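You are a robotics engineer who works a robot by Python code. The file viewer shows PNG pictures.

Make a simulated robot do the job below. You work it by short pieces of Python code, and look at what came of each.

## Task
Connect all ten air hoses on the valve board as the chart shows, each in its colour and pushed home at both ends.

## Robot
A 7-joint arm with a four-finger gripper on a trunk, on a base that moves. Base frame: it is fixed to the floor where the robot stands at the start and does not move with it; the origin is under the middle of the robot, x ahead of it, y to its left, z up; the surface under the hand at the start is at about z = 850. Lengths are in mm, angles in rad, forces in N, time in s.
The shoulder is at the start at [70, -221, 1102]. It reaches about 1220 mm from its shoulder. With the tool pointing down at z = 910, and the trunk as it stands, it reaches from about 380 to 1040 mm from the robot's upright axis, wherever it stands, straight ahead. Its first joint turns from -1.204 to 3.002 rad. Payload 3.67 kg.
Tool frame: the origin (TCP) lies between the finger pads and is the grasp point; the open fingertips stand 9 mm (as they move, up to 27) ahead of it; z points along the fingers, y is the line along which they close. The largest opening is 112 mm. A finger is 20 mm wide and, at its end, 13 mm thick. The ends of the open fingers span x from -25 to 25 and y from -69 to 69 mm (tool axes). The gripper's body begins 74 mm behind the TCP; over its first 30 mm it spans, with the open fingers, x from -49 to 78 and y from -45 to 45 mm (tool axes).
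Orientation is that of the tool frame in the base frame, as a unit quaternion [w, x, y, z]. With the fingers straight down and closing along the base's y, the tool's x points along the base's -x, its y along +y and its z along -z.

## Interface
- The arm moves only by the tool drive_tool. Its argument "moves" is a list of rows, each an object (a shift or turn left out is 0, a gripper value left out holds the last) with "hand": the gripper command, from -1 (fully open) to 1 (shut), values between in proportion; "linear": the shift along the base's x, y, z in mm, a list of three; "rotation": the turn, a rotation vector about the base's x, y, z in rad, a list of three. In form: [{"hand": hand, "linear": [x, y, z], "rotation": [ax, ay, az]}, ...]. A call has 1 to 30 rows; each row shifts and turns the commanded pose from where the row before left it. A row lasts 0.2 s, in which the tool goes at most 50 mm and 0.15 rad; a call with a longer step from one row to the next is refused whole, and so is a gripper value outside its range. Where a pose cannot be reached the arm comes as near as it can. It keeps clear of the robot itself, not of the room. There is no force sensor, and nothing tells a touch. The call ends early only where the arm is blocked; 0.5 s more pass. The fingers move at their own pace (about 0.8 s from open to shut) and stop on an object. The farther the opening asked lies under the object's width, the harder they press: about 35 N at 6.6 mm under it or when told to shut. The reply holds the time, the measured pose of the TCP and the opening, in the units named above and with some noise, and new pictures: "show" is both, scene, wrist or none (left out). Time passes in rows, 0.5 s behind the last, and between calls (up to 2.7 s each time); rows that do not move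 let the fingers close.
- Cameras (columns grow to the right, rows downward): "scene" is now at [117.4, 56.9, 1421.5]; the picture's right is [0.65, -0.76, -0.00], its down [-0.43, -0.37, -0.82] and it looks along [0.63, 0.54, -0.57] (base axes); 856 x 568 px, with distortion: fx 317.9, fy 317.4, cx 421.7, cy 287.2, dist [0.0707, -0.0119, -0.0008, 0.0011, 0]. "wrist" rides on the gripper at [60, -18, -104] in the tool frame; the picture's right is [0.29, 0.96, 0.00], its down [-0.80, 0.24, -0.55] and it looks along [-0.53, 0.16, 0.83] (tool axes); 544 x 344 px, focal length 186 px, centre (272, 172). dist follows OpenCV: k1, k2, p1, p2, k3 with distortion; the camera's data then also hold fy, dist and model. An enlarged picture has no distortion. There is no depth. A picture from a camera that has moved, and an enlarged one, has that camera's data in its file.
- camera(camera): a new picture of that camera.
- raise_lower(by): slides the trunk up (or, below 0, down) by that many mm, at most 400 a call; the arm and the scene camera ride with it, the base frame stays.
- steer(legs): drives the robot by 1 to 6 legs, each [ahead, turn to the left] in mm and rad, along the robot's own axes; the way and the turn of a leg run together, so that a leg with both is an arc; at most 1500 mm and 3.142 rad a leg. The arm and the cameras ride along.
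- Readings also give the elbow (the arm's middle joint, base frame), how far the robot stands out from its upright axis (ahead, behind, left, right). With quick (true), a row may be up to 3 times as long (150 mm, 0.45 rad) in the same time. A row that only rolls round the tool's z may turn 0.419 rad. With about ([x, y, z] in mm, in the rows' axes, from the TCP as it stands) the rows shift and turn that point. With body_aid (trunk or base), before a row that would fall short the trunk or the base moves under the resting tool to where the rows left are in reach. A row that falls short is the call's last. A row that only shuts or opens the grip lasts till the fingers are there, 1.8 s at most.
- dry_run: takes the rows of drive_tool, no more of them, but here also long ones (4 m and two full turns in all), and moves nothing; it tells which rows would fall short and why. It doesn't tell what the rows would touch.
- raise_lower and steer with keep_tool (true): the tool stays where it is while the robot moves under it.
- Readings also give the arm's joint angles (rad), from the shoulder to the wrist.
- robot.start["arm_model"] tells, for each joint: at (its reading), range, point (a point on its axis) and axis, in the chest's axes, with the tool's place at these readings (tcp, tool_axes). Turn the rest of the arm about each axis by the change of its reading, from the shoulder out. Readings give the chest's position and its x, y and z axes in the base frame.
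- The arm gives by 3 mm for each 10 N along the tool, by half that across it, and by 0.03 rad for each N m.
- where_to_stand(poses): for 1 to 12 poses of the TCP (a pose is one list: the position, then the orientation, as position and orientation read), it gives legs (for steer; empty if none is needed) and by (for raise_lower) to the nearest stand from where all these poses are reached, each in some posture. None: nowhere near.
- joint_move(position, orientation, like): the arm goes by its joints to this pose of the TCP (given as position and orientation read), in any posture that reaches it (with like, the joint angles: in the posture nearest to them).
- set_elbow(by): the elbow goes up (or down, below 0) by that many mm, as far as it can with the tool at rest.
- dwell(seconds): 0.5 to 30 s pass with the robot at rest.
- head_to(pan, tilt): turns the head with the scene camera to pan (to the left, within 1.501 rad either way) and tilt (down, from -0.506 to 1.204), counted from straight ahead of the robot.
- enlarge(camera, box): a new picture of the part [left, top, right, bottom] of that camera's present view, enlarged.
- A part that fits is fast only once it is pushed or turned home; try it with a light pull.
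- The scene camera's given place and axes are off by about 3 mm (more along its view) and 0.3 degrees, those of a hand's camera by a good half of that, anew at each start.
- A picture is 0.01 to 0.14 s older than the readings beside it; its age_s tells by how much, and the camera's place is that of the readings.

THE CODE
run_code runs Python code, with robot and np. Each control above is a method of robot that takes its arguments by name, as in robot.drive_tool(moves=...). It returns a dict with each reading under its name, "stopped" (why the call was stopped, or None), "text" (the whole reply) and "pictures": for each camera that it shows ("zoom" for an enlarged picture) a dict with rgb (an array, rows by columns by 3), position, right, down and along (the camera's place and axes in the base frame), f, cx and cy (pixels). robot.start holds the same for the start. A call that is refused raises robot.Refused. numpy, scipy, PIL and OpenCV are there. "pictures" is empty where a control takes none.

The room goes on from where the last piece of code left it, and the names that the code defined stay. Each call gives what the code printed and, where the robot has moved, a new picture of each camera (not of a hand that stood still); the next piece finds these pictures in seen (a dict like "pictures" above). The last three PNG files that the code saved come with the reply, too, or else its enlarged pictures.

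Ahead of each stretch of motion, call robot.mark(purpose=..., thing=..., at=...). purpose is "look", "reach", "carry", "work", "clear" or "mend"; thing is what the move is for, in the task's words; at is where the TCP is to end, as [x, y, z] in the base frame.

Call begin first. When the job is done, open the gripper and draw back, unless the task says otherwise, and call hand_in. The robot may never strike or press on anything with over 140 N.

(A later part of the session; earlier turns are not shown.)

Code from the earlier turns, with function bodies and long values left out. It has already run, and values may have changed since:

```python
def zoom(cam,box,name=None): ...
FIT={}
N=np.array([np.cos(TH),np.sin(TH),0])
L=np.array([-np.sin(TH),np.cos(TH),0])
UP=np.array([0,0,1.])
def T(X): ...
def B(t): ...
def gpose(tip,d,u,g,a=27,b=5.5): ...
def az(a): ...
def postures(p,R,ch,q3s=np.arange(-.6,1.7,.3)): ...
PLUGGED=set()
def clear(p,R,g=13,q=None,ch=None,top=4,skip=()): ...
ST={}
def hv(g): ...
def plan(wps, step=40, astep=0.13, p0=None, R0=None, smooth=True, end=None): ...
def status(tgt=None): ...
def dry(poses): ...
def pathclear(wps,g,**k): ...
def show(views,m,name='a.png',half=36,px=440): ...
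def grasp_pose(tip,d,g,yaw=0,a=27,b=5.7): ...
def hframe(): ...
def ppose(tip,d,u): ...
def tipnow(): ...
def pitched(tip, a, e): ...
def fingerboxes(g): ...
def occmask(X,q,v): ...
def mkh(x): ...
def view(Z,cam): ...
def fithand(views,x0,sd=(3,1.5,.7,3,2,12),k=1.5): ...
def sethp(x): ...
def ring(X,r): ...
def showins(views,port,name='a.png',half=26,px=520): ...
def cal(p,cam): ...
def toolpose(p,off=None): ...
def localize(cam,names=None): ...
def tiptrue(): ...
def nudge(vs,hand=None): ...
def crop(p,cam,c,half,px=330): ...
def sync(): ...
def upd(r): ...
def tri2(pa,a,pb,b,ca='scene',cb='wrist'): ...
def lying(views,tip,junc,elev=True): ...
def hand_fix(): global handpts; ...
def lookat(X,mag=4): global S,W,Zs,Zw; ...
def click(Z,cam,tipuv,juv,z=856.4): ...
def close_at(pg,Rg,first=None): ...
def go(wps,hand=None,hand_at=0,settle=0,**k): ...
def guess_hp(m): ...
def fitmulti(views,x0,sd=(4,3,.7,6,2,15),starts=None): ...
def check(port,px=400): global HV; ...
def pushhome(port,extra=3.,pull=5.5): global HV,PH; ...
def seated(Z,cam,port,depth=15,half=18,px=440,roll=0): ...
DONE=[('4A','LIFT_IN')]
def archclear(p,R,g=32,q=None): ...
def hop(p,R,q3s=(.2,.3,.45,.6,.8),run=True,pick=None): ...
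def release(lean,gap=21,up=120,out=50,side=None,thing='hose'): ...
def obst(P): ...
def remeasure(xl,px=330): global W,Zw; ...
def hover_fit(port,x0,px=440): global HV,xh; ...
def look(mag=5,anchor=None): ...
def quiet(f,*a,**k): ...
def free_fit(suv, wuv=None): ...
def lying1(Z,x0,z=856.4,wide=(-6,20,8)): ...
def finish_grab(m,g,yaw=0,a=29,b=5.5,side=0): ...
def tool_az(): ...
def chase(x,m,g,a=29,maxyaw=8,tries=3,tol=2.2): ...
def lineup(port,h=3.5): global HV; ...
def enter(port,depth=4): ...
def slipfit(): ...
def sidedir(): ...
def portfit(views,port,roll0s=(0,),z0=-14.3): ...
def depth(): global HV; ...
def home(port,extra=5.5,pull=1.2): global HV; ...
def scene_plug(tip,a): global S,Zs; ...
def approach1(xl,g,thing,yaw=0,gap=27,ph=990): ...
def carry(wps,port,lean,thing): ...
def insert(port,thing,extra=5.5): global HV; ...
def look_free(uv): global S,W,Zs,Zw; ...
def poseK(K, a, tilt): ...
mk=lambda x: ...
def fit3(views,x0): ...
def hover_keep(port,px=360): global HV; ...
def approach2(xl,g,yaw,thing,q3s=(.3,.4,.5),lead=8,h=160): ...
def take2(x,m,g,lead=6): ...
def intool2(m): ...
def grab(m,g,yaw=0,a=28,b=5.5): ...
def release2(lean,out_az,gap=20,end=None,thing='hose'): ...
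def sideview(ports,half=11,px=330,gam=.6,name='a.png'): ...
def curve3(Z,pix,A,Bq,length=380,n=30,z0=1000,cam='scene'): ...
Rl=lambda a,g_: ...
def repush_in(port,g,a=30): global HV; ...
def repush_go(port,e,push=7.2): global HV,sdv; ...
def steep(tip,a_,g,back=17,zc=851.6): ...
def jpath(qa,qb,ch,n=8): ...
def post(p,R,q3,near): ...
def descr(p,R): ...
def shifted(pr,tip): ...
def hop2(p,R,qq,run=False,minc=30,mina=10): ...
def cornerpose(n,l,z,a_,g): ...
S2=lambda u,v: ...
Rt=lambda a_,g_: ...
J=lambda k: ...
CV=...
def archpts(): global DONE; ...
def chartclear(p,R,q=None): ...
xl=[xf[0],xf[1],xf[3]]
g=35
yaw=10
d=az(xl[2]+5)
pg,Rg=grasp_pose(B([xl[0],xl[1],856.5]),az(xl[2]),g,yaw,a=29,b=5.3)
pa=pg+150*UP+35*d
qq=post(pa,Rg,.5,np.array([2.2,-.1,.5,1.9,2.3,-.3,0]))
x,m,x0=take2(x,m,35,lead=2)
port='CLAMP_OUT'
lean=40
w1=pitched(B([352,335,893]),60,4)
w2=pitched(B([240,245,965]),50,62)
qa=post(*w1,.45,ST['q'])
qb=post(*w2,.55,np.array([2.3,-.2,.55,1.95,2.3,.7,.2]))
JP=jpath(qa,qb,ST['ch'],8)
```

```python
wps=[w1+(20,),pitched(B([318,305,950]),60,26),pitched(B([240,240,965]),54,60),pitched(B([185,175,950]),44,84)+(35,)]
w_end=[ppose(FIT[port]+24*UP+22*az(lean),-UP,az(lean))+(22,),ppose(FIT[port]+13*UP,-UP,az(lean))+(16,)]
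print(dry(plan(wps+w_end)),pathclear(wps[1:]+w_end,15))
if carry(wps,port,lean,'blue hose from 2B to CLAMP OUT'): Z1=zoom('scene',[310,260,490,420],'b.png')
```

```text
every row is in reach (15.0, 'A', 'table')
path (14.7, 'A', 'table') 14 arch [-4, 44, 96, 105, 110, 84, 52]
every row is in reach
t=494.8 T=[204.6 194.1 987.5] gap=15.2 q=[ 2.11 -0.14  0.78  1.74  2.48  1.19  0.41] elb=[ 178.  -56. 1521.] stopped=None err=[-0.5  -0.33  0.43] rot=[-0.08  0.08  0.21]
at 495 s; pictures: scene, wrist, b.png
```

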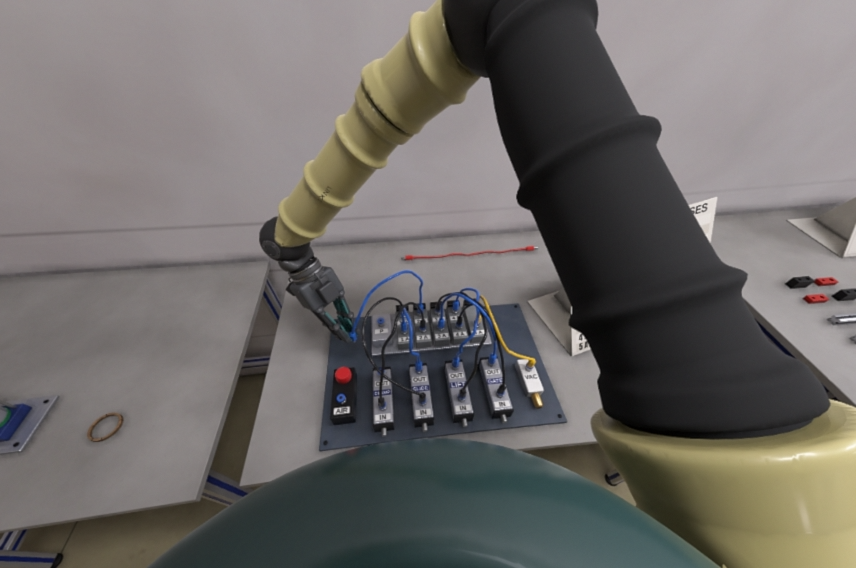

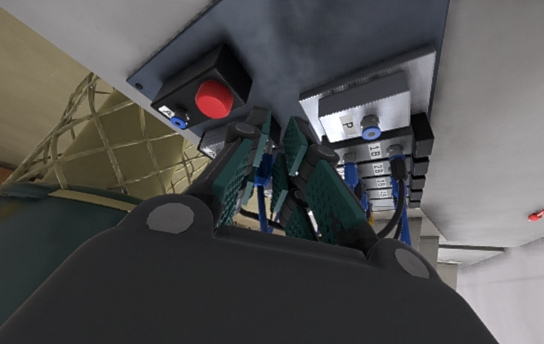

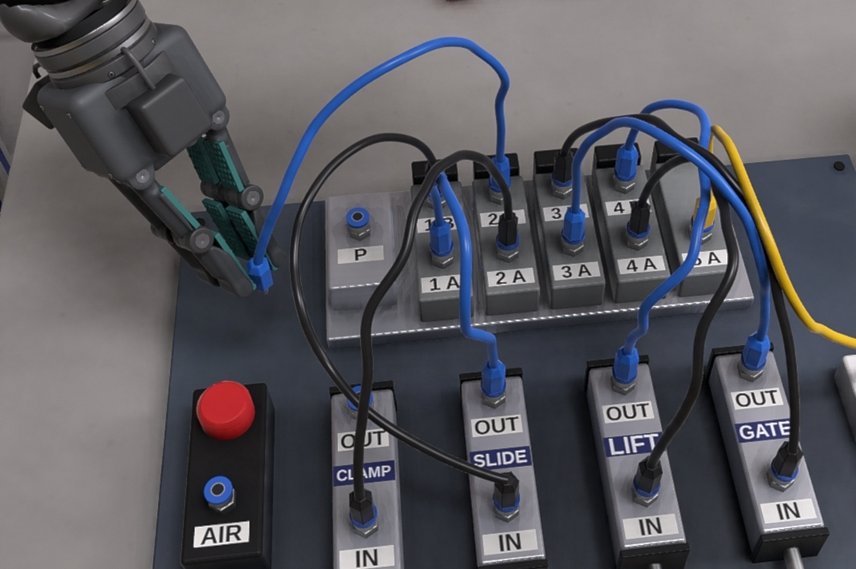

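```python
if carry(w_end,port,lean,'blue hose from 2B to CLAMP OUT'):
    hover_fit(port,x0);Z1=zoom('scene',[310,260,490,420],'b.png')
```

```text
path (24.4, 'Bf', 'button') 5 arch [25, 4, 5]
every row is in reach
t=496.2 T=[150.  140.9 956.6] gap=15.2 q=[ 2.09 -0.1   0.72  1.87  2.49  1.14  0.49] elb=[ 185.  -74. 1512.] stopped=None err=[-0.52  0.73 -1.57] rot=[-0.12 -0.3  -0.13]
  fit [26.14  3.65 -0.35 35.56  1.32  1.57] 92.2
  fit [26.18  3.67 -0.37 35.72  1.51  2.36] 92.0
  fit [25.3   4.28 -0.05 31.98 -0.19 -1.42] 79.2
  fit [26.93  2.01 -0.09 39.06  0.4   4.66] 79.1
tip rel [ 0.16 -0.09 11.82] [ 0.03 -0.01 -1.  ]
at 496 s; pictures: scene, wrist, a.png, b.png
```

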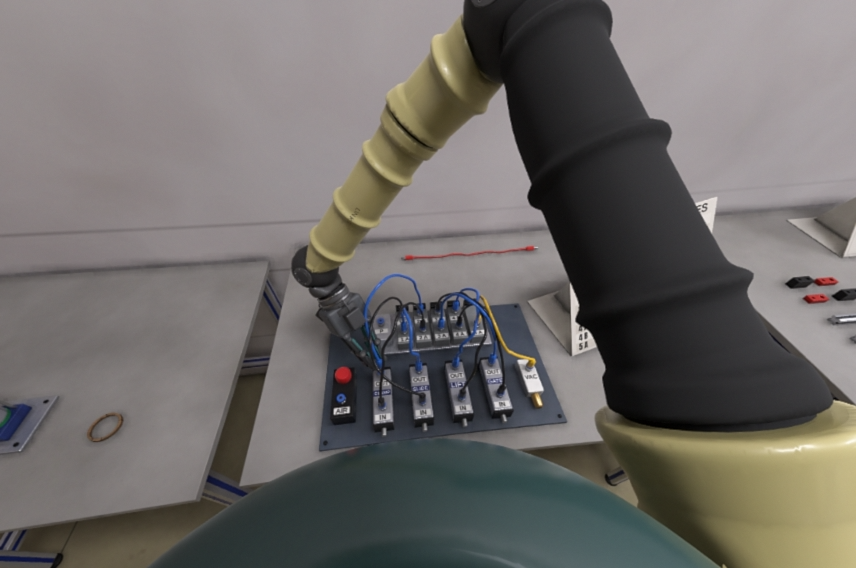

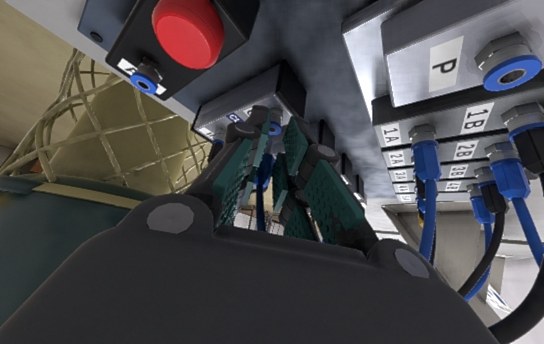

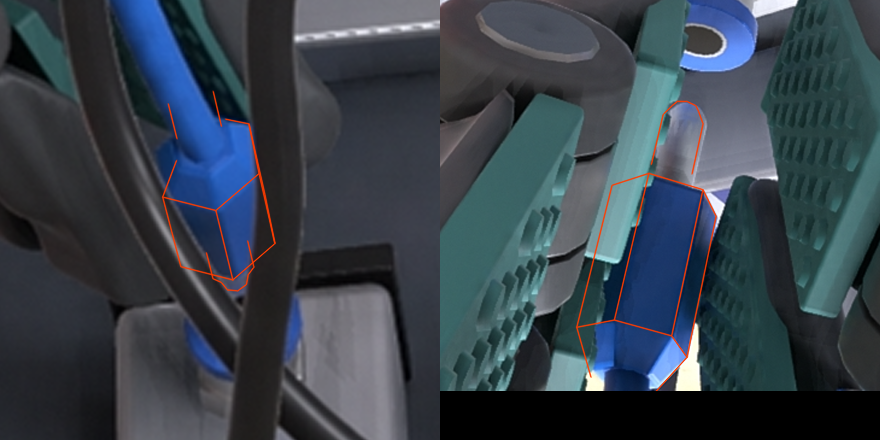

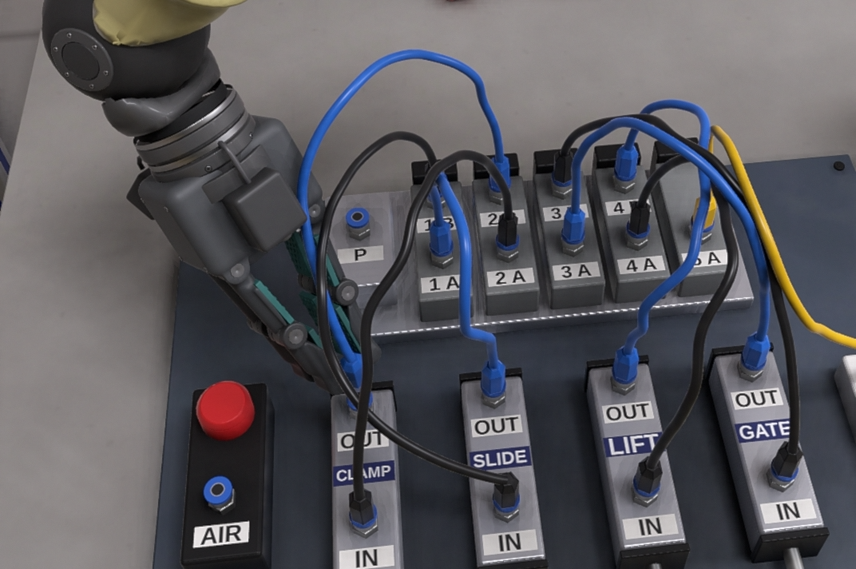

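```python
ok=insert(port,'blue hose plug into CLAMP OUT',extra=7);print(ok);sideview([port,'1A','2A','2B'],name='b.png')
```

```text
clear [(3.5, 'A', 'CLAMP_OUT'), (7.1, 'Bf', 'cyl'), (13.3, 'Bf', 'CLAMP_OUT')]
lined up [0.97 0.89 2.92]
entered: tip rel [ 0.15  0.39 -2.31] slip [-0.14 -0.13 -0.01 -0.21 -0.49  0.91]
pushed: tip rel [ -0.82  -0.07 -15.83] over 6.2
light pull: tip rel [ -0.4    0.02 -15.79] rose 0.04
True
CLAMP_OUT dist 156 elev 25.4
1A dist 173 elev 19.9
2A dist 217 elev 15.8
2B dist 224 elev 15.2
at 500 s; pictures: scene, wrist, a.png, b.png
```

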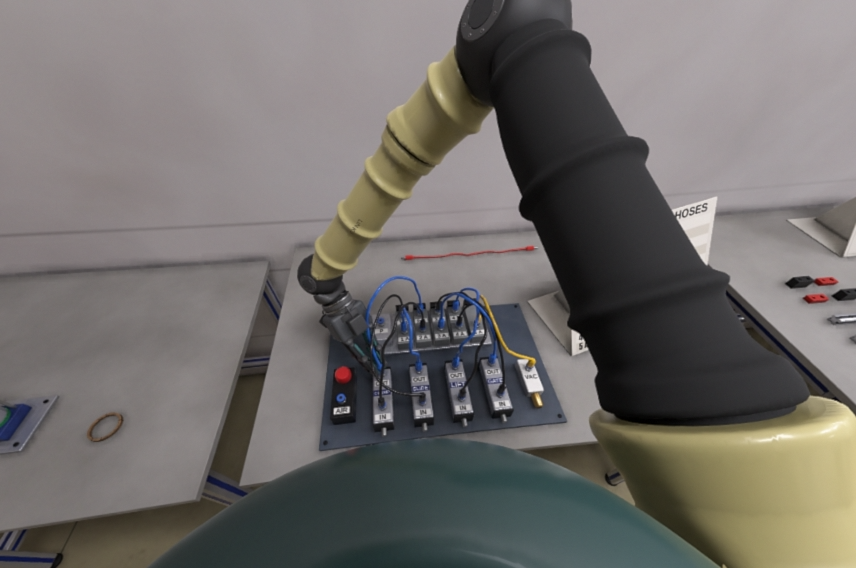

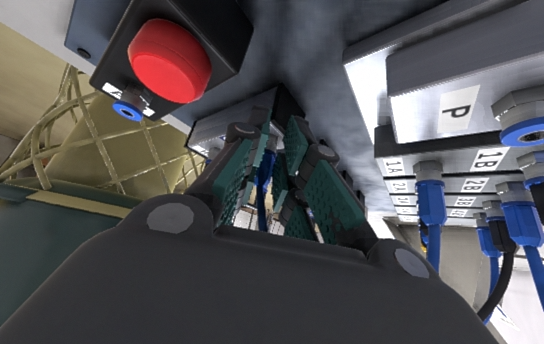

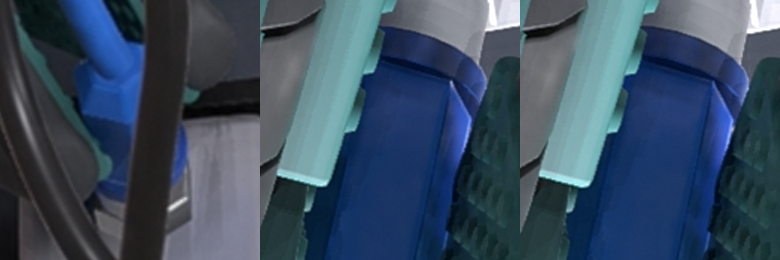

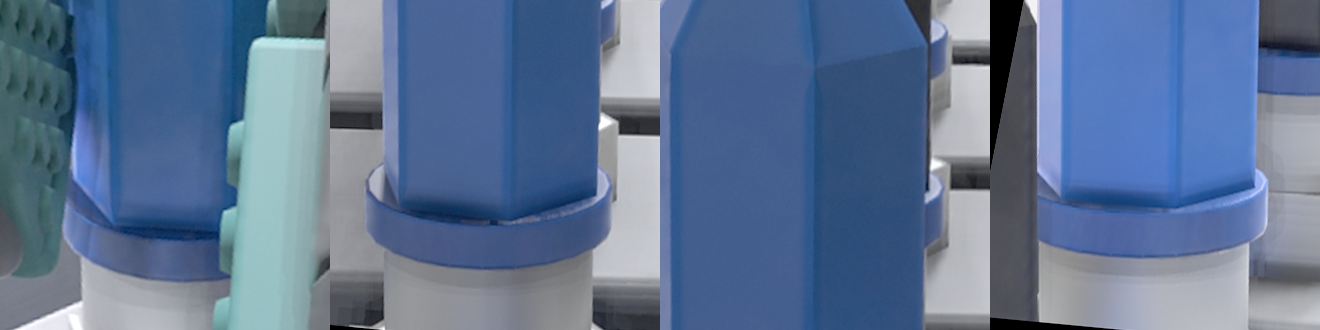

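```python
PLUGGED.add('CLAMP_OUT');DONE.append(('2B','CLAMP_OUT'));u=az(38)
robot.mark(purpose='clear',thing='blue hose at CLAMP OUT',at=B([275,245,1010]).tolist())
mv=[{'hand':hv(21)},{'linear':(14*UP+9*u).tolist()},{'linear':(18*UP+32*u).tolist()},{'linear':(18*UP+42*az(48)).tolist(),'hand':hv(27)},{'linear':(16*UP+45*az(45)).tolist()},{'linear':(14*UP+45*az(25)).tolist()}]
r=robot.drive_tool(moves=mv);upd(r);status();sideview(['CLAMP_OUT','CLAMP_IN','SLIDE_OUT','1B'])
xl=scene_plug((548,50),90);Z1=zoom('scene',[310,260,490,420],'c.png')
```

```text
t=502.2 T=[ 282.3  248.3 1009.9] gap=26.6 q=[ 1.92 -0.14  0.91  1.39  2.45  1.54  0.42] elb=[ 213.  -50. 1437.] stopped=None
CLAMP_OUT dist 344 elev 25.4
CLAMP_IN dist 397 elev 21.9
SLIDE_OUT dist 402 elev 21.6
1B dist 314 elev 26.4
scene plug (array([546.68,  48.45,  87.24]), np.float64(84.74685640948367))
at 502 s; pictures: scene, wrist, a.png, b.png, c.png
```

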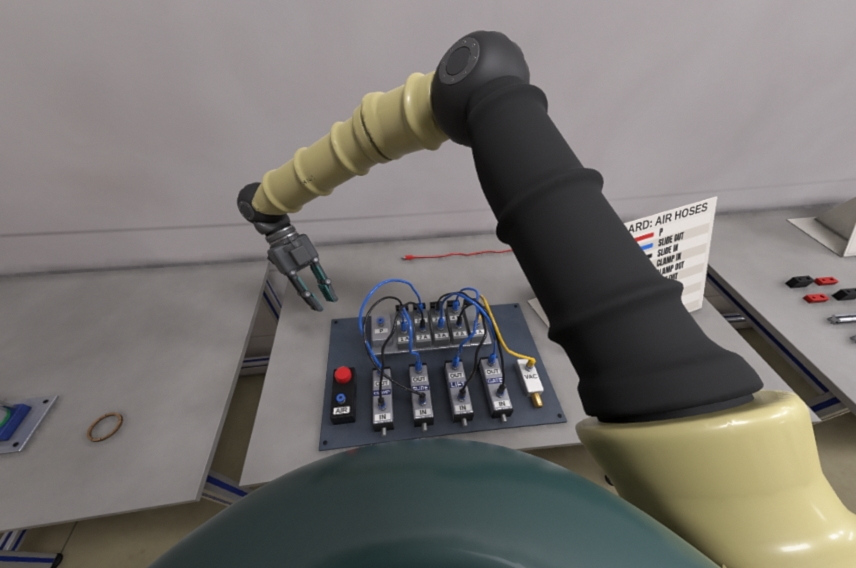

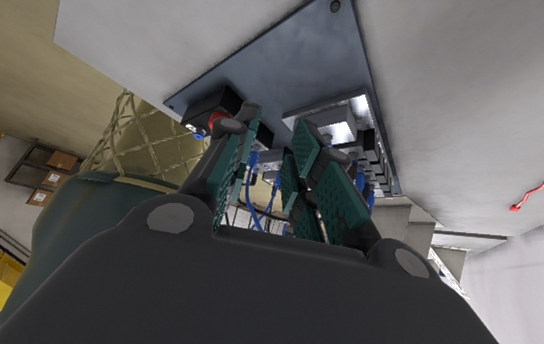

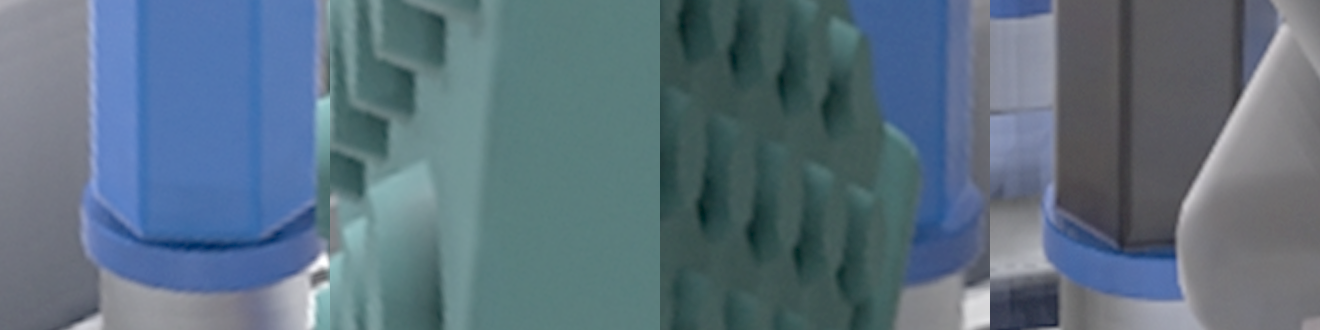

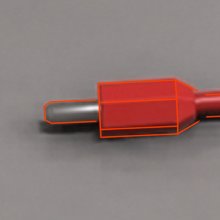

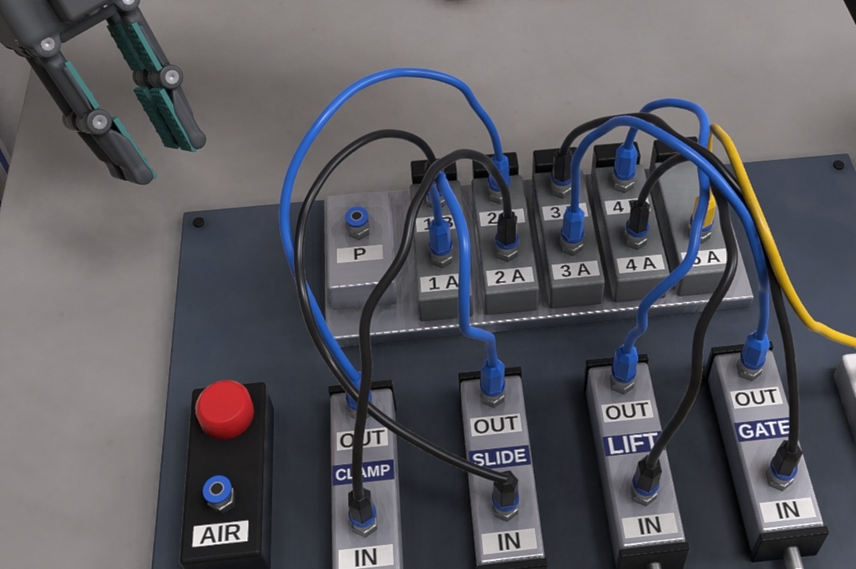

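```python
CV['2B']=curve3(Z1,[(499,155),(492,125),(460,85),(400,73),(340,100),(298,160),(286,230),(310,305),(355,378)],J('2B'),J('CLAMP_OUT'),z0=1060)
CV['1B']=curve3(Z1,[(437,175),(428,150),(385,133),(335,163),(302,235),(318,340),(372,412),(440,455),(500,478)],J('1B'),J('SLIDE_IN'),z0=1020)
for k in ('2B','1B'): print(k,np.array([T(p) for p in CV[k][::3]]).round().astype(int).tolist())
for g_ in (25,30,35):
  for lean in (60,75,90,100):
    p,R=gpose(FIT['P']-15*UP,-UP,az(lean),g_,28.5,4);print(g_,lean,clear(p,R,15,top=2),archclear(p,R,15),[round(m_,2) for q,m_,e in postures(p,R,ST['ch'],(.6,.9)) if q[4]>0])
g=30;pg,Rg=grasp_pose(B([xl[0],xl[1],856.5]),az(89),g,0,a=29,b=5.3)
print([(q.round(2).tolist(),chartclear(pg,Rg,q),archclear(pg,Rg,27,q)) for q,m_,e in postures(pg,Rg,ST['ch'],(.2,.4,.6)) if q[4]>0])
pa,Ra=grasp_pose(B([xl[0],xl[1],856.5+100]),az(89),38,0,a=29,b=5.3);qq=post(pa,Ra,.35,np.array([1.9,.2,.35,1.4,1.1,-.7,.5]));hop2(pa,Ra,qq)
```

```text
2B [[279, 14, 946], [281, 24, 998], [274, 49, 1037], [260, 81, 1062], [238, 109, 1070], [216, 130, 1066], [194, 142, 1053], [173, 149, 1033], [156, 145, 1009], [141, 137, 981], [129, 125, 948]]
1B [[280, 59, 946], [268, 77, 991], [238, 109, 1022], [205, 130, 1028], [171, 141, 1024], [141, 139, 1015], [114, 134, 1003], [91, 119, 990], [74, 99, 976], [62, 75, 961], [53, 48, 946]]
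25 60 [(7.9, 'A', 'P'), (13.9, 'Bf', 'valves')] 45 [np.float64(0.22), np.float64(0.46)]
25 75 [(7.9, 'A', 'P'), (15.6, 'Bf', 'P')] 34 [np.float64(0.18), np.float64(0.44)]
25 90 [(7.9, 'A', 'P'), (15.6, 'Bf', 'P')] 19 [np.float64(0.14), np.float64(0.42)]
25 100 [(7.9, 'A', 'P'), (15.6, 'Bf', 'P')] 10 [np.float64(0.12), np.float64(0.42)]
30 60 [(6.6, 'A', 'P'), (9.6, 'Bf', 'valves')] 46 [np.float64(0.2), np.float64(0.43)]
30 75 [(6.6, 'A', 'P'), (14.1, 'Bf', 'valves')] 41 [np.float64(0.15), np.float64(0.4)]
30 90 [(6.6, 'A', 'P'), (14.4, 'Bf', 'P')] 27 [np.float64(0.11), np.float64(0.39)]
30 100 [(6.6, 'A', 'P'), (14.4, 'Bf', 'P')] 18 [np.float64(0.08), np.float64(0.38)]
35 60 [(5.3, 'A', 'P'), (5.4, 'Bf', 'valves')] 46 [np.float64(0.18), np.float64(0.4)]
35 75 [(5.3, 'A', 'P'), (10.4, 'Bf', 'valves')] 49 [np.float64(0.12), np.float64(0.37)]
35 90 [(5.3, 'A', 'P'), (13.1, 'Bf', 'P')] 35 [np.float64(0.08), np.float64(0.35)]
35 100 [(5.3, 'A', 'P'), (11.7, 'Bf', 'valves')] 25 [np.float64(0.05), np.float64(0.35)]
[([1.8, 0.17, 0.2, 1.2, 1.0, -1.04, 0.75], (74.0, 'wrist', 'table'), 174), ([1.76, 0.28, 0.4, 1.2, 0.76, -0.93, 0.85], (55.3, 'forearm', 'chart'), 182), ([1.7, 0.39, 0.6, 1.2, 0.5, -0.86, 0.98], (27.6, 'forearm', 'chart'), 186)]
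hop to [ 1.97  0.25  0.35  1.32  0.66 -0.87  1.02] clear (66.8, 'A', 'table') arch [101, 131, 164, 169, 169, 171, 176, 184, 193, 204, 214, 216, 220, 225, 229] [[280.0, 249.0, 1009.0], [397.0, 222.0, 963.0], [510.0, 193.0, 951.0], [596.0, 168.0, 966.0], [642.0, 146.0, 988.0], [645.0, 120.0, 1001.0], [610.0, 79.0, 1000.0], [546.0, 14.0, 987.0]]
at 502 s; pictures: none, as the robot has not moved
```

```python
_obst0=obst
def obst(P):
    o=_obst0(P);o['wall']=645-P[:,0];return o
for n_ in (410,440):
  for q3 in (.25,.35):
    pa,Ra=grasp_pose(B([n_,110,856.5+135]),az(84),44,0,a=29,b=5.3);qq=post(pa,Ra,q3,np.array([1.9,.2,.35,1.4,1.1,-.7,.5]));hop2(pa,Ra,qq)
```

```text
hop to [ 2.25  0.12  0.25  1.81  1.06 -0.61  0.78] clear (70.1, 'A', 'table') arch [101, 116, 133, 146, 150, 148, 144, 139, 135, 130, 125, 121, 115, 102, 85] [[280.0, 249.0, 1009.0], [355.0, 219.0, 969.0], [427.0, 191.0, 954.0], [481.0, 169.0, 959.0], [508.0, 153.0, 973.0], [503.0, 137.0, 990.0], [468.0, 114.0, 1006.0], [407.0, 80.0, 1022.0]]
hop to [ 2.21  0.22  0.35  1.81  0.87 -0.52  0.9 ] clear (78.8, 'A', 'table') arch [101, 115, 132, 147, 151, 151, 150, 145, 141, 137, 132, 127, 120, 104, 85] [[280.0, 249.0, 1009.0], [360.0, 214.0, 973.0], [435.0, 184.0, 962.0], [491.0, 162.0, 969.0], [518.0, 147.0, 985.0], [511.0, 133.0, 1001.0], [472.0, 113.0, 1013.0], [407.0, 80.0, 1022.0]]
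hop to [ 2.22  0.11  0.25  1.72  1.   -0.64  0.85] clear (67.3, 'Bf', 'wall') arch [101, 118, 138, 153, 159, 154, 152, 148, 148, 149, 147, 144, 141, 130, 112] [[280.0, 249.0, 1009.0], [361.0, 220.0, 969.0], [440.0, 194.0, 955.0], [500.0, 173.0, 961.0], [531.0, 158.0, 977.0], [529.0, 142.0, 995.0], [496.0, 118.0, 1009.0], [437.0, 80.0, 1022.0]]
hop to [ 2.19  0.21  0.35  1.72  0.82 -0.56  0.97] clear (58.7, 'Bf', 'wall') arch [101, 117, 138, 154, 161, 160, 158, 155, 155, 156, 153, 149, 145, 132, 112] [[280.0, 249.0, 1009.0], [366.0, 216.0, 972.0], [448.0, 188.0, 962.0], [509.0, 167.0, 972.0], [540.0, 153.0, 990.0], [536.0, 140.0, 1006.0], [500.0, 118.0, 1017.0], [437.0, 80.0, 1022.0]]
at 502 s; pictures: none, as the robot has not moved
```

```python
g=32;pg,Rg=grasp_pose(B([xl[0],xl[1],856.5]),az(89),g,0,a=29,b=5.3)
pa,Ra=grasp_pose(B([440,110,856.5+135]),az(84),44,0,a=29,b=5.3);qq=post(pa,Ra,.25,np.array([1.9,.2,.35,1.4,1.1,-.7,.5]))
robot.mark(purpose='reach',thing='left plug of the red hose',at=pg.tolist())
if hop2(pa,Ra,qq,run=True):
    wps=[(pg+55*UP-12*N+8*L,Rt(88,35)),(pg+14*UP,Rg,22)];t=dry(plan(wps));print(t)
    if 'every row' in t: go(wps,settle=1);print(chartclear(ST['p'],ST['R'],ST['q']));x,m=remeasure(xl,330);print(intool2(m))
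```

```text
hop to [ 2.22  0.11  0.25  1.72  1.   -0.64  0.85] clear (67.3, 'Bf', 'wall') arch [101, 118, 138, 153, 159, 154, 152, 148, 148, 149, 147, 144, 141, 130, 112] [[280.0, 249.0, 1009.0], [361.0, 220.0, 969.0], [440.0, 194.0, 955.0], [500.0, 173.0, 961.0], [531.0, 158.0, 977.0], [529.0, 142.0, 995.0], [496.0, 118.0, 1009.0], [437.0, 80.0, 1022.0]]
t=506.6 T=[ 436.9   79.6 1021.9] gap=26.6 q=[ 2.22  0.1   0.25  1.72  1.01 -0.65  0.85] elb=[ 160. -195. 1562.] stopped=None err=[ 0.1  -0.01 -0.59] rot=[0.06 0.17 0.06]
every row is in reach
t=508.5 T=[547.6  10.9 901.6] gap=26.6 q=[ 1.83  0.2   0.26  1.23  0.9  -0.97  0.81] elb=[ 227. -245. 1374.] stopped=None err=[1.63 0.55 1.3 ] rot=[-0.24 -0.11 -0.23]
(48.8, 'wrist', 'wall')
lying [548.14  48.87  89.77  -0.64] 63.2
ahead 29.0 side 0.1 corner z 866.5
{'tip': [29.0, -0.4], 'front': [14.0, -0.1], 'rear': [-7.0, 0.3], 'junc': [-13.0, 0.4]}
at 508 s; pictures: scene, wrist, a.png
```

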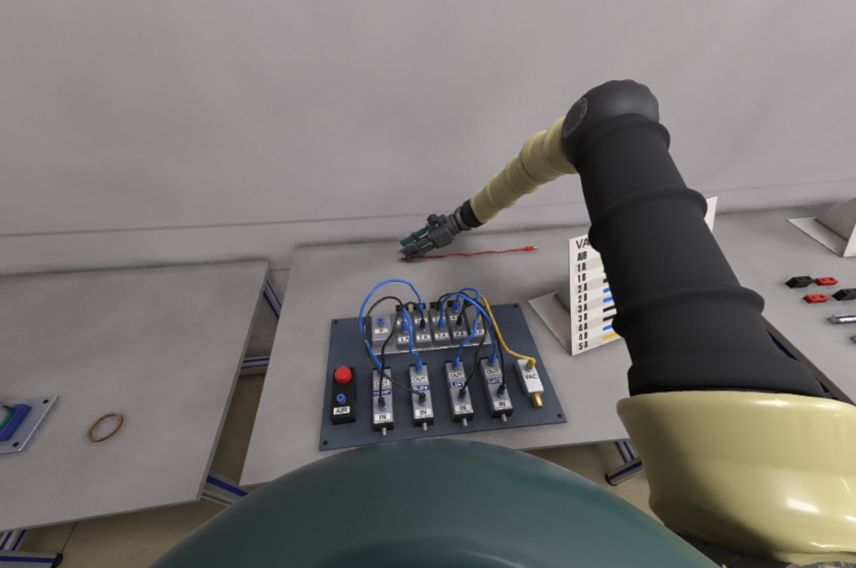

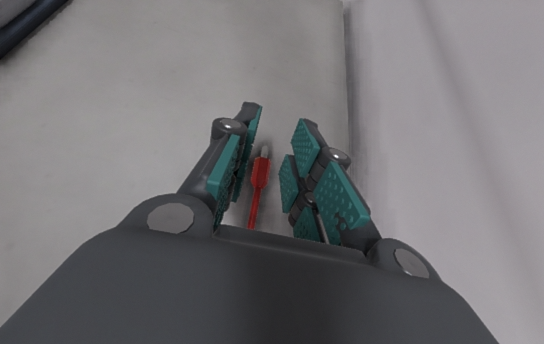

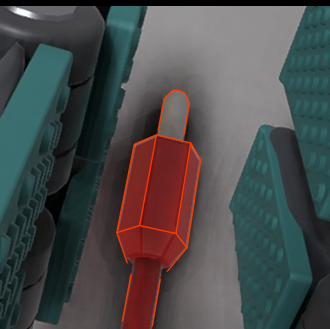

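```python
x0=grab(m,g,0,a=28.5,b=5.4);print(np.array(x0));port='P';lean=95
w1=pitched(B([535,56,897]),86,4);w2=pitched(B([345,160,965]),80,60)
qa=post(*w1,.3,ST['q']);qb=post(*w2,.6,np.array([2.2,-.1,.6,1.8,2.3,.7,-.2]));print(qa,qb)
JP=jpath(qa,qb,ST['ch'],8)
for p,R in JP:print(descr(p,R),archclear(p,R,15),clear(p,R,15,top=1))
```

```text
t=509.2 T=[549.    9.4 886.4] gap=26.6 q=[ 1.8   0.2   0.26  1.19  0.89 -0.99  0.8 ] elb=[ 230. -244. 1361.] stopped=None err=[ 1.05 -1.89  0.24] rot=[0.36 0.04 0.16]
corner z 851.3
t=509.9 T=[546.   11.  885.8] gap=15.4 q=[ 1.8   0.2   0.26  1.2   0.89 -0.99  0.8 ] elb=[ 230. -244. 1361.] stopped=None err=[-2.03 -0.36 -0.3 ] rot=[ 0.4  -0.03  0.09]
corner z 850.8
[28.62  4.64  0.   31.6   0.    0.  ]
[ 1.92  0.23  0.3   1.36  0.85 -0.83  0.86] [ 2.26 -0.08  0.6   1.74  2.46  0.73 -0.4 ]
([576.0, 96.0, 924.0], 'head 78 pitch 4  x-az 90') 216 [(51.7, 'knuck', 'wall')]
([601.0, 123.0, 945.0], 'head 71 pitch 7  x-az 90') 208 [(33.1, 'A', 'wall')]
([608.0, 140.0, 957.0], 'head 65 pitch 11  x-az 87') 190 [(27.8, 'Bf', 'wall')]
([595.0, 149.0, 960.0], 'head 60 pitch 18  x-az 83') 177 [(40.2, 'Bf', 'wall')]
([560.0, 154.0, 958.0], 'head 57 pitch 28  x-az 79') 164 [(71.7, 'Bf', 'wall')]
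([505.0, 156.0, 955.0], 'head 58 pitch 38  x-az 77') 139 [(113.6, 'A', 'table')]
([432.0, 158.0, 956.0], 'head 64 pitch 50  x-az 77') 111 [(121.2, 'A', 'table')]
([345.0, 160.0, 965.0], 'head 80 pitch 60  x-az 80') 70 [(90.6, 'A', 'P')]
at 510 s; pictures: scene, wrist
```

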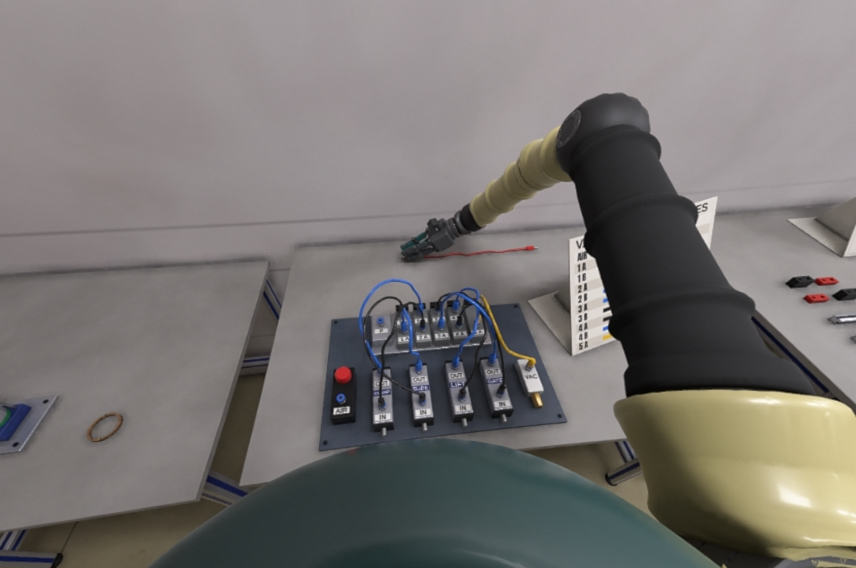

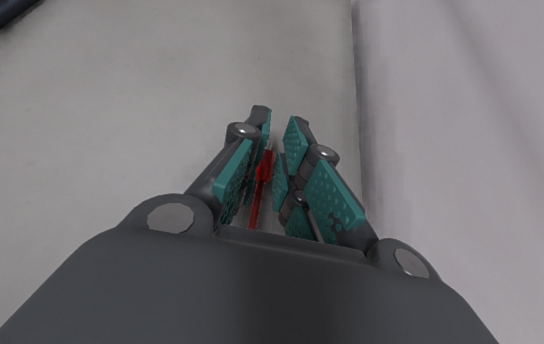

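```python
w0=pitched(B([535,55,890]),88,3);w1=pitched(B([462,85,915]),82,6);w2=pitched(B([340,152,965]),80,60)
qa=post(*w1,.3,ST['q']);qb=post(*w2,.6,np.array([2.2,-.1,.6,1.8,2.3,.7,-.2]));JP=jpath(qa,qb,ST['ch'],8)
wps=[w0+(22,),w1,JP[1],JP[3],JP[5],w2,pitched(B([292,142,955]),91,82),ppose(FIT[port]+26*UP+8*N+8*L,-UP,az(lean)),ppose(FIT[port]+13*UP,-UP,az(lean))+(20,)]
ps=plan(wps);print([descr(p,R)[0] for p,R in ps[::2]]);pc=pathclear(wps[1:],15,skip=('table',));print(pc,len(ps))
if pc[0]>15 and carry(wps,port,lean,'red hose to P'):
    hover_fit(port,x0);Z1=zoom('scene',[320,230,540,390],'b.png')
```

```text
[[540.0, 52.0, 875.0], [495.0, 71.0, 904.0], [487.0, 100.0, 924.0], [520.0, 124.0, 939.0], [504.0, 134.0, 946.0], [446.0, 140.0, 950.0], [364.0, 149.0, 961.0], [319.0, 147.0, 960.0], [290.0, 141.0, 954.0], [260.0, 116.0, 932.0]]
(29.0, 'Bf', 'P') 19
path (8.8, 'A', 'table') 19 arch [213, 161, 133, 132, 121, 101, 69, 55, 47, 19]
every row is in reach
t=516.7 T=[256.  147.8 968.6] gap=15.4 q=[ 2.24 -0.3   0.62  1.82 -0.93 -1.04  2.88] elb=[ 131.   24. 1560.] stopped=None err=[-1.13  1.14 -1.56] rot=[ 0.06  0.27 -0.19]
  fit [28.5   4.64 -0.11 32.32  2.32  0.07] 59.2
  fit [28.49  4.68 -0.11 32.27  2.17  0.37] 59.1
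  fit [30.63  4.62 -0.11 32.69 -2.26  2.92] 53.7
  fit [28.63  4.45 -0.13 28.07 -0.74  2.56] 53.0
tip rel [-0.41  1.62 11.59] [ 0.03  0.02 -1.  ]
at 517 s; pictures: scene, wrist, a.png, b.png
```

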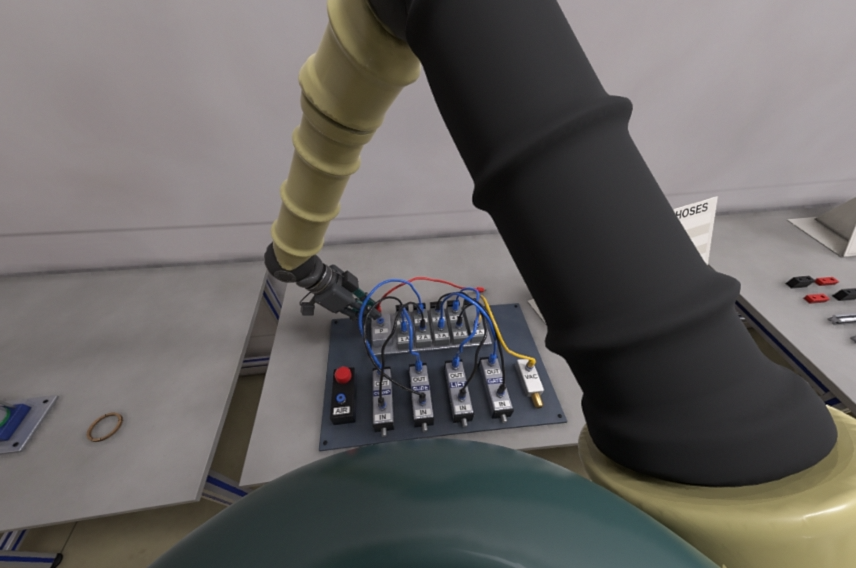

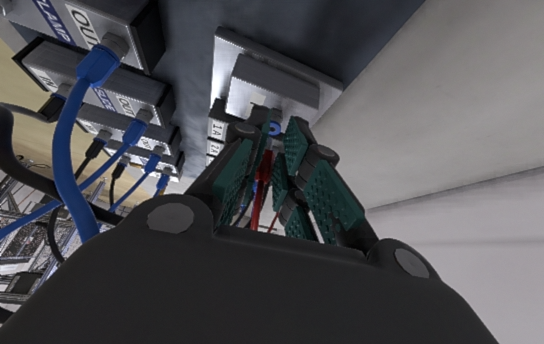

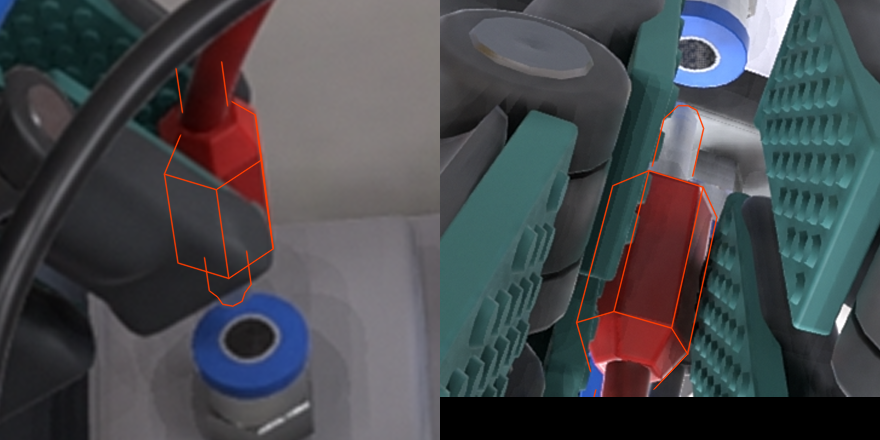

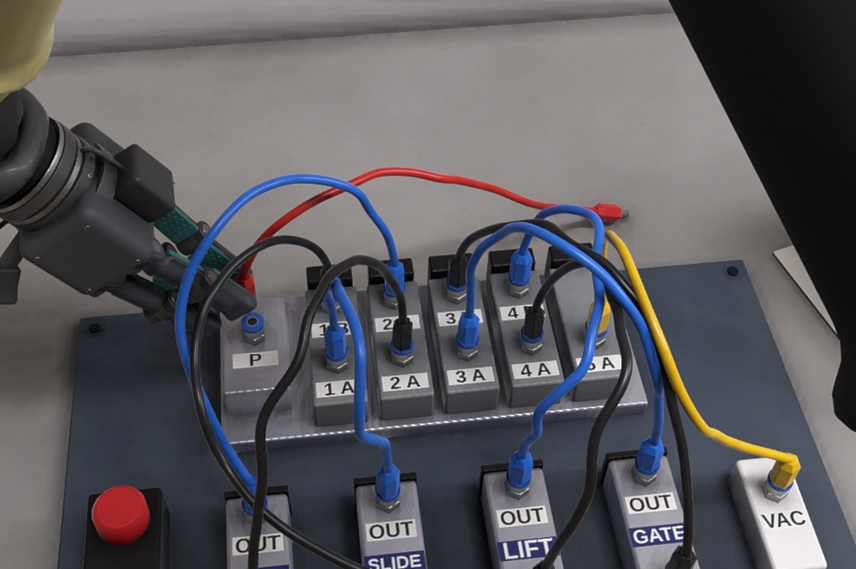

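```python
ok=insert(port,'red hose plug into P',extra=7);print(ok,ST['q']);sideview([port,'SLIDE_OUT','LIFT_OUT','CLAMP_OUT'],name='b.png')
```

```text
clear [(5.3, 'A', 'P'), (13.1, 'Bf', 'P'), (15.2, 'Bf', 'valves')]
lined up [1.53 1.09 4.61]
entered: tip rel [ 1.07  1.05 -2.61] slip [ 0.08 -0.08 -0.27 -0.28 -1.65  3.18]
pushed: tip rel [  1.49   0.51 -14.01] over 8.0
pushed more: tip rel [  1.27  -0.75 -15.1 ] over 9.1
light pull: tip rel [  1.29  -0.62 -14.42] rose 0.68
True [ 2.18 -0.33  0.6   1.78 -0.94 -1.06  2.88]
P dist 157 elev 29.1
SLIDE_OUT dist 255 elev 19.3
LIFT_OUT dist 330 elev 14.8
CLAMP_OUT dist 188 elev 26.6
at 521 s; pictures: scene, wrist, a.png, b.png
```

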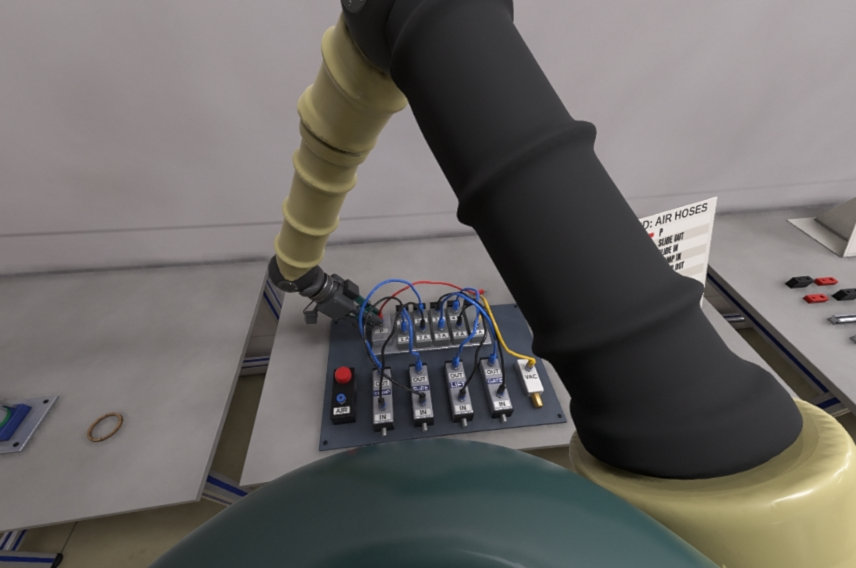

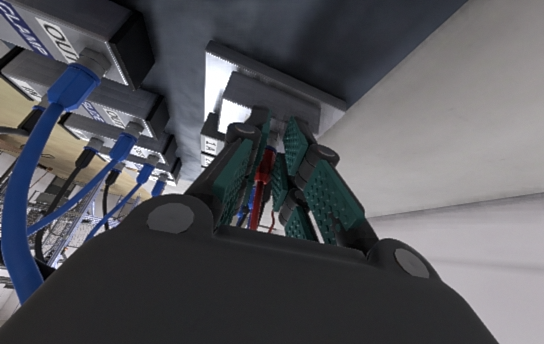

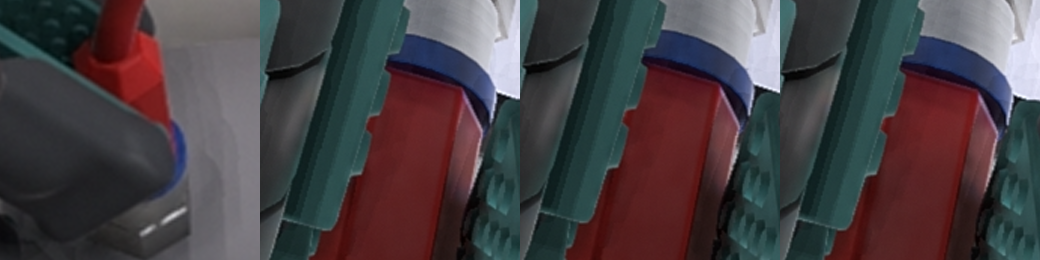

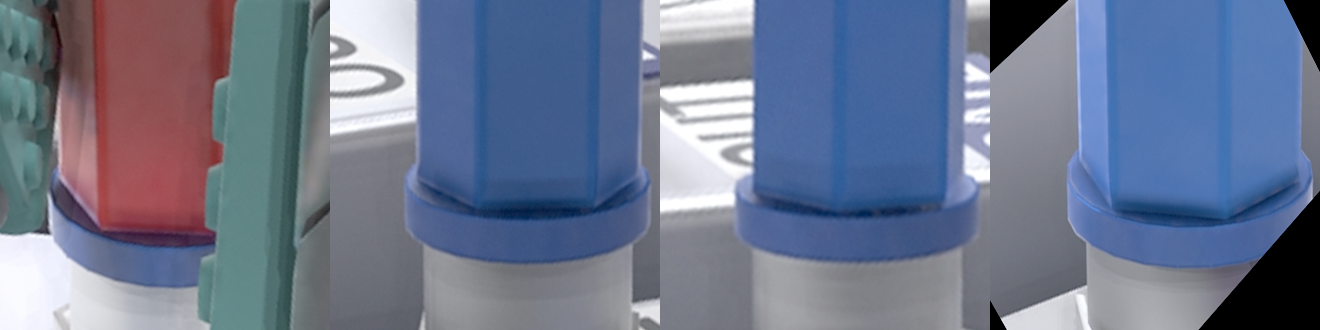

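```python
PLUGGED.add('P');u=az(92)
robot.mark(purpose='clear',thing='red hose in P',at=B([340,215,1070]).tolist())
mv=[{'hand':hv(21)},{'linear':(14*UP+9*u).tolist()},{'linear':(24*UP+28*az(80)).tolist(),'hand':hv(27)},{'linear':(32*UP+34*az(50)).tolist()},{'linear':(34*UP+30*az(10)).tolist(),'rotation':(-.1*UP).tolist()},{'linear':(26*UP+36*az(-10)).tolist(),'rotation':(-.1*UP).tolist()}]
r=robot.drive_tool(moves=mv);upd(r);status();sideview(['P'],name='c.png');look_free((481,291));Z1=zoom('scene',[320,230,540,390],'b.png')
```

```text
t=523.4 T=[ 349.9  207.  1071.5] gap=26.7 q=[ 2.21 -0.29  0.67  1.45 -0.74 -1.39  2.74] elb=[ 139.   21. 1548.] stopped=None
P dist 299 elev 43.9
[ 375.51 -179.15  857.  ]
at 523 s; pictures: scene, wrist, c.png, a.png, b.png
```

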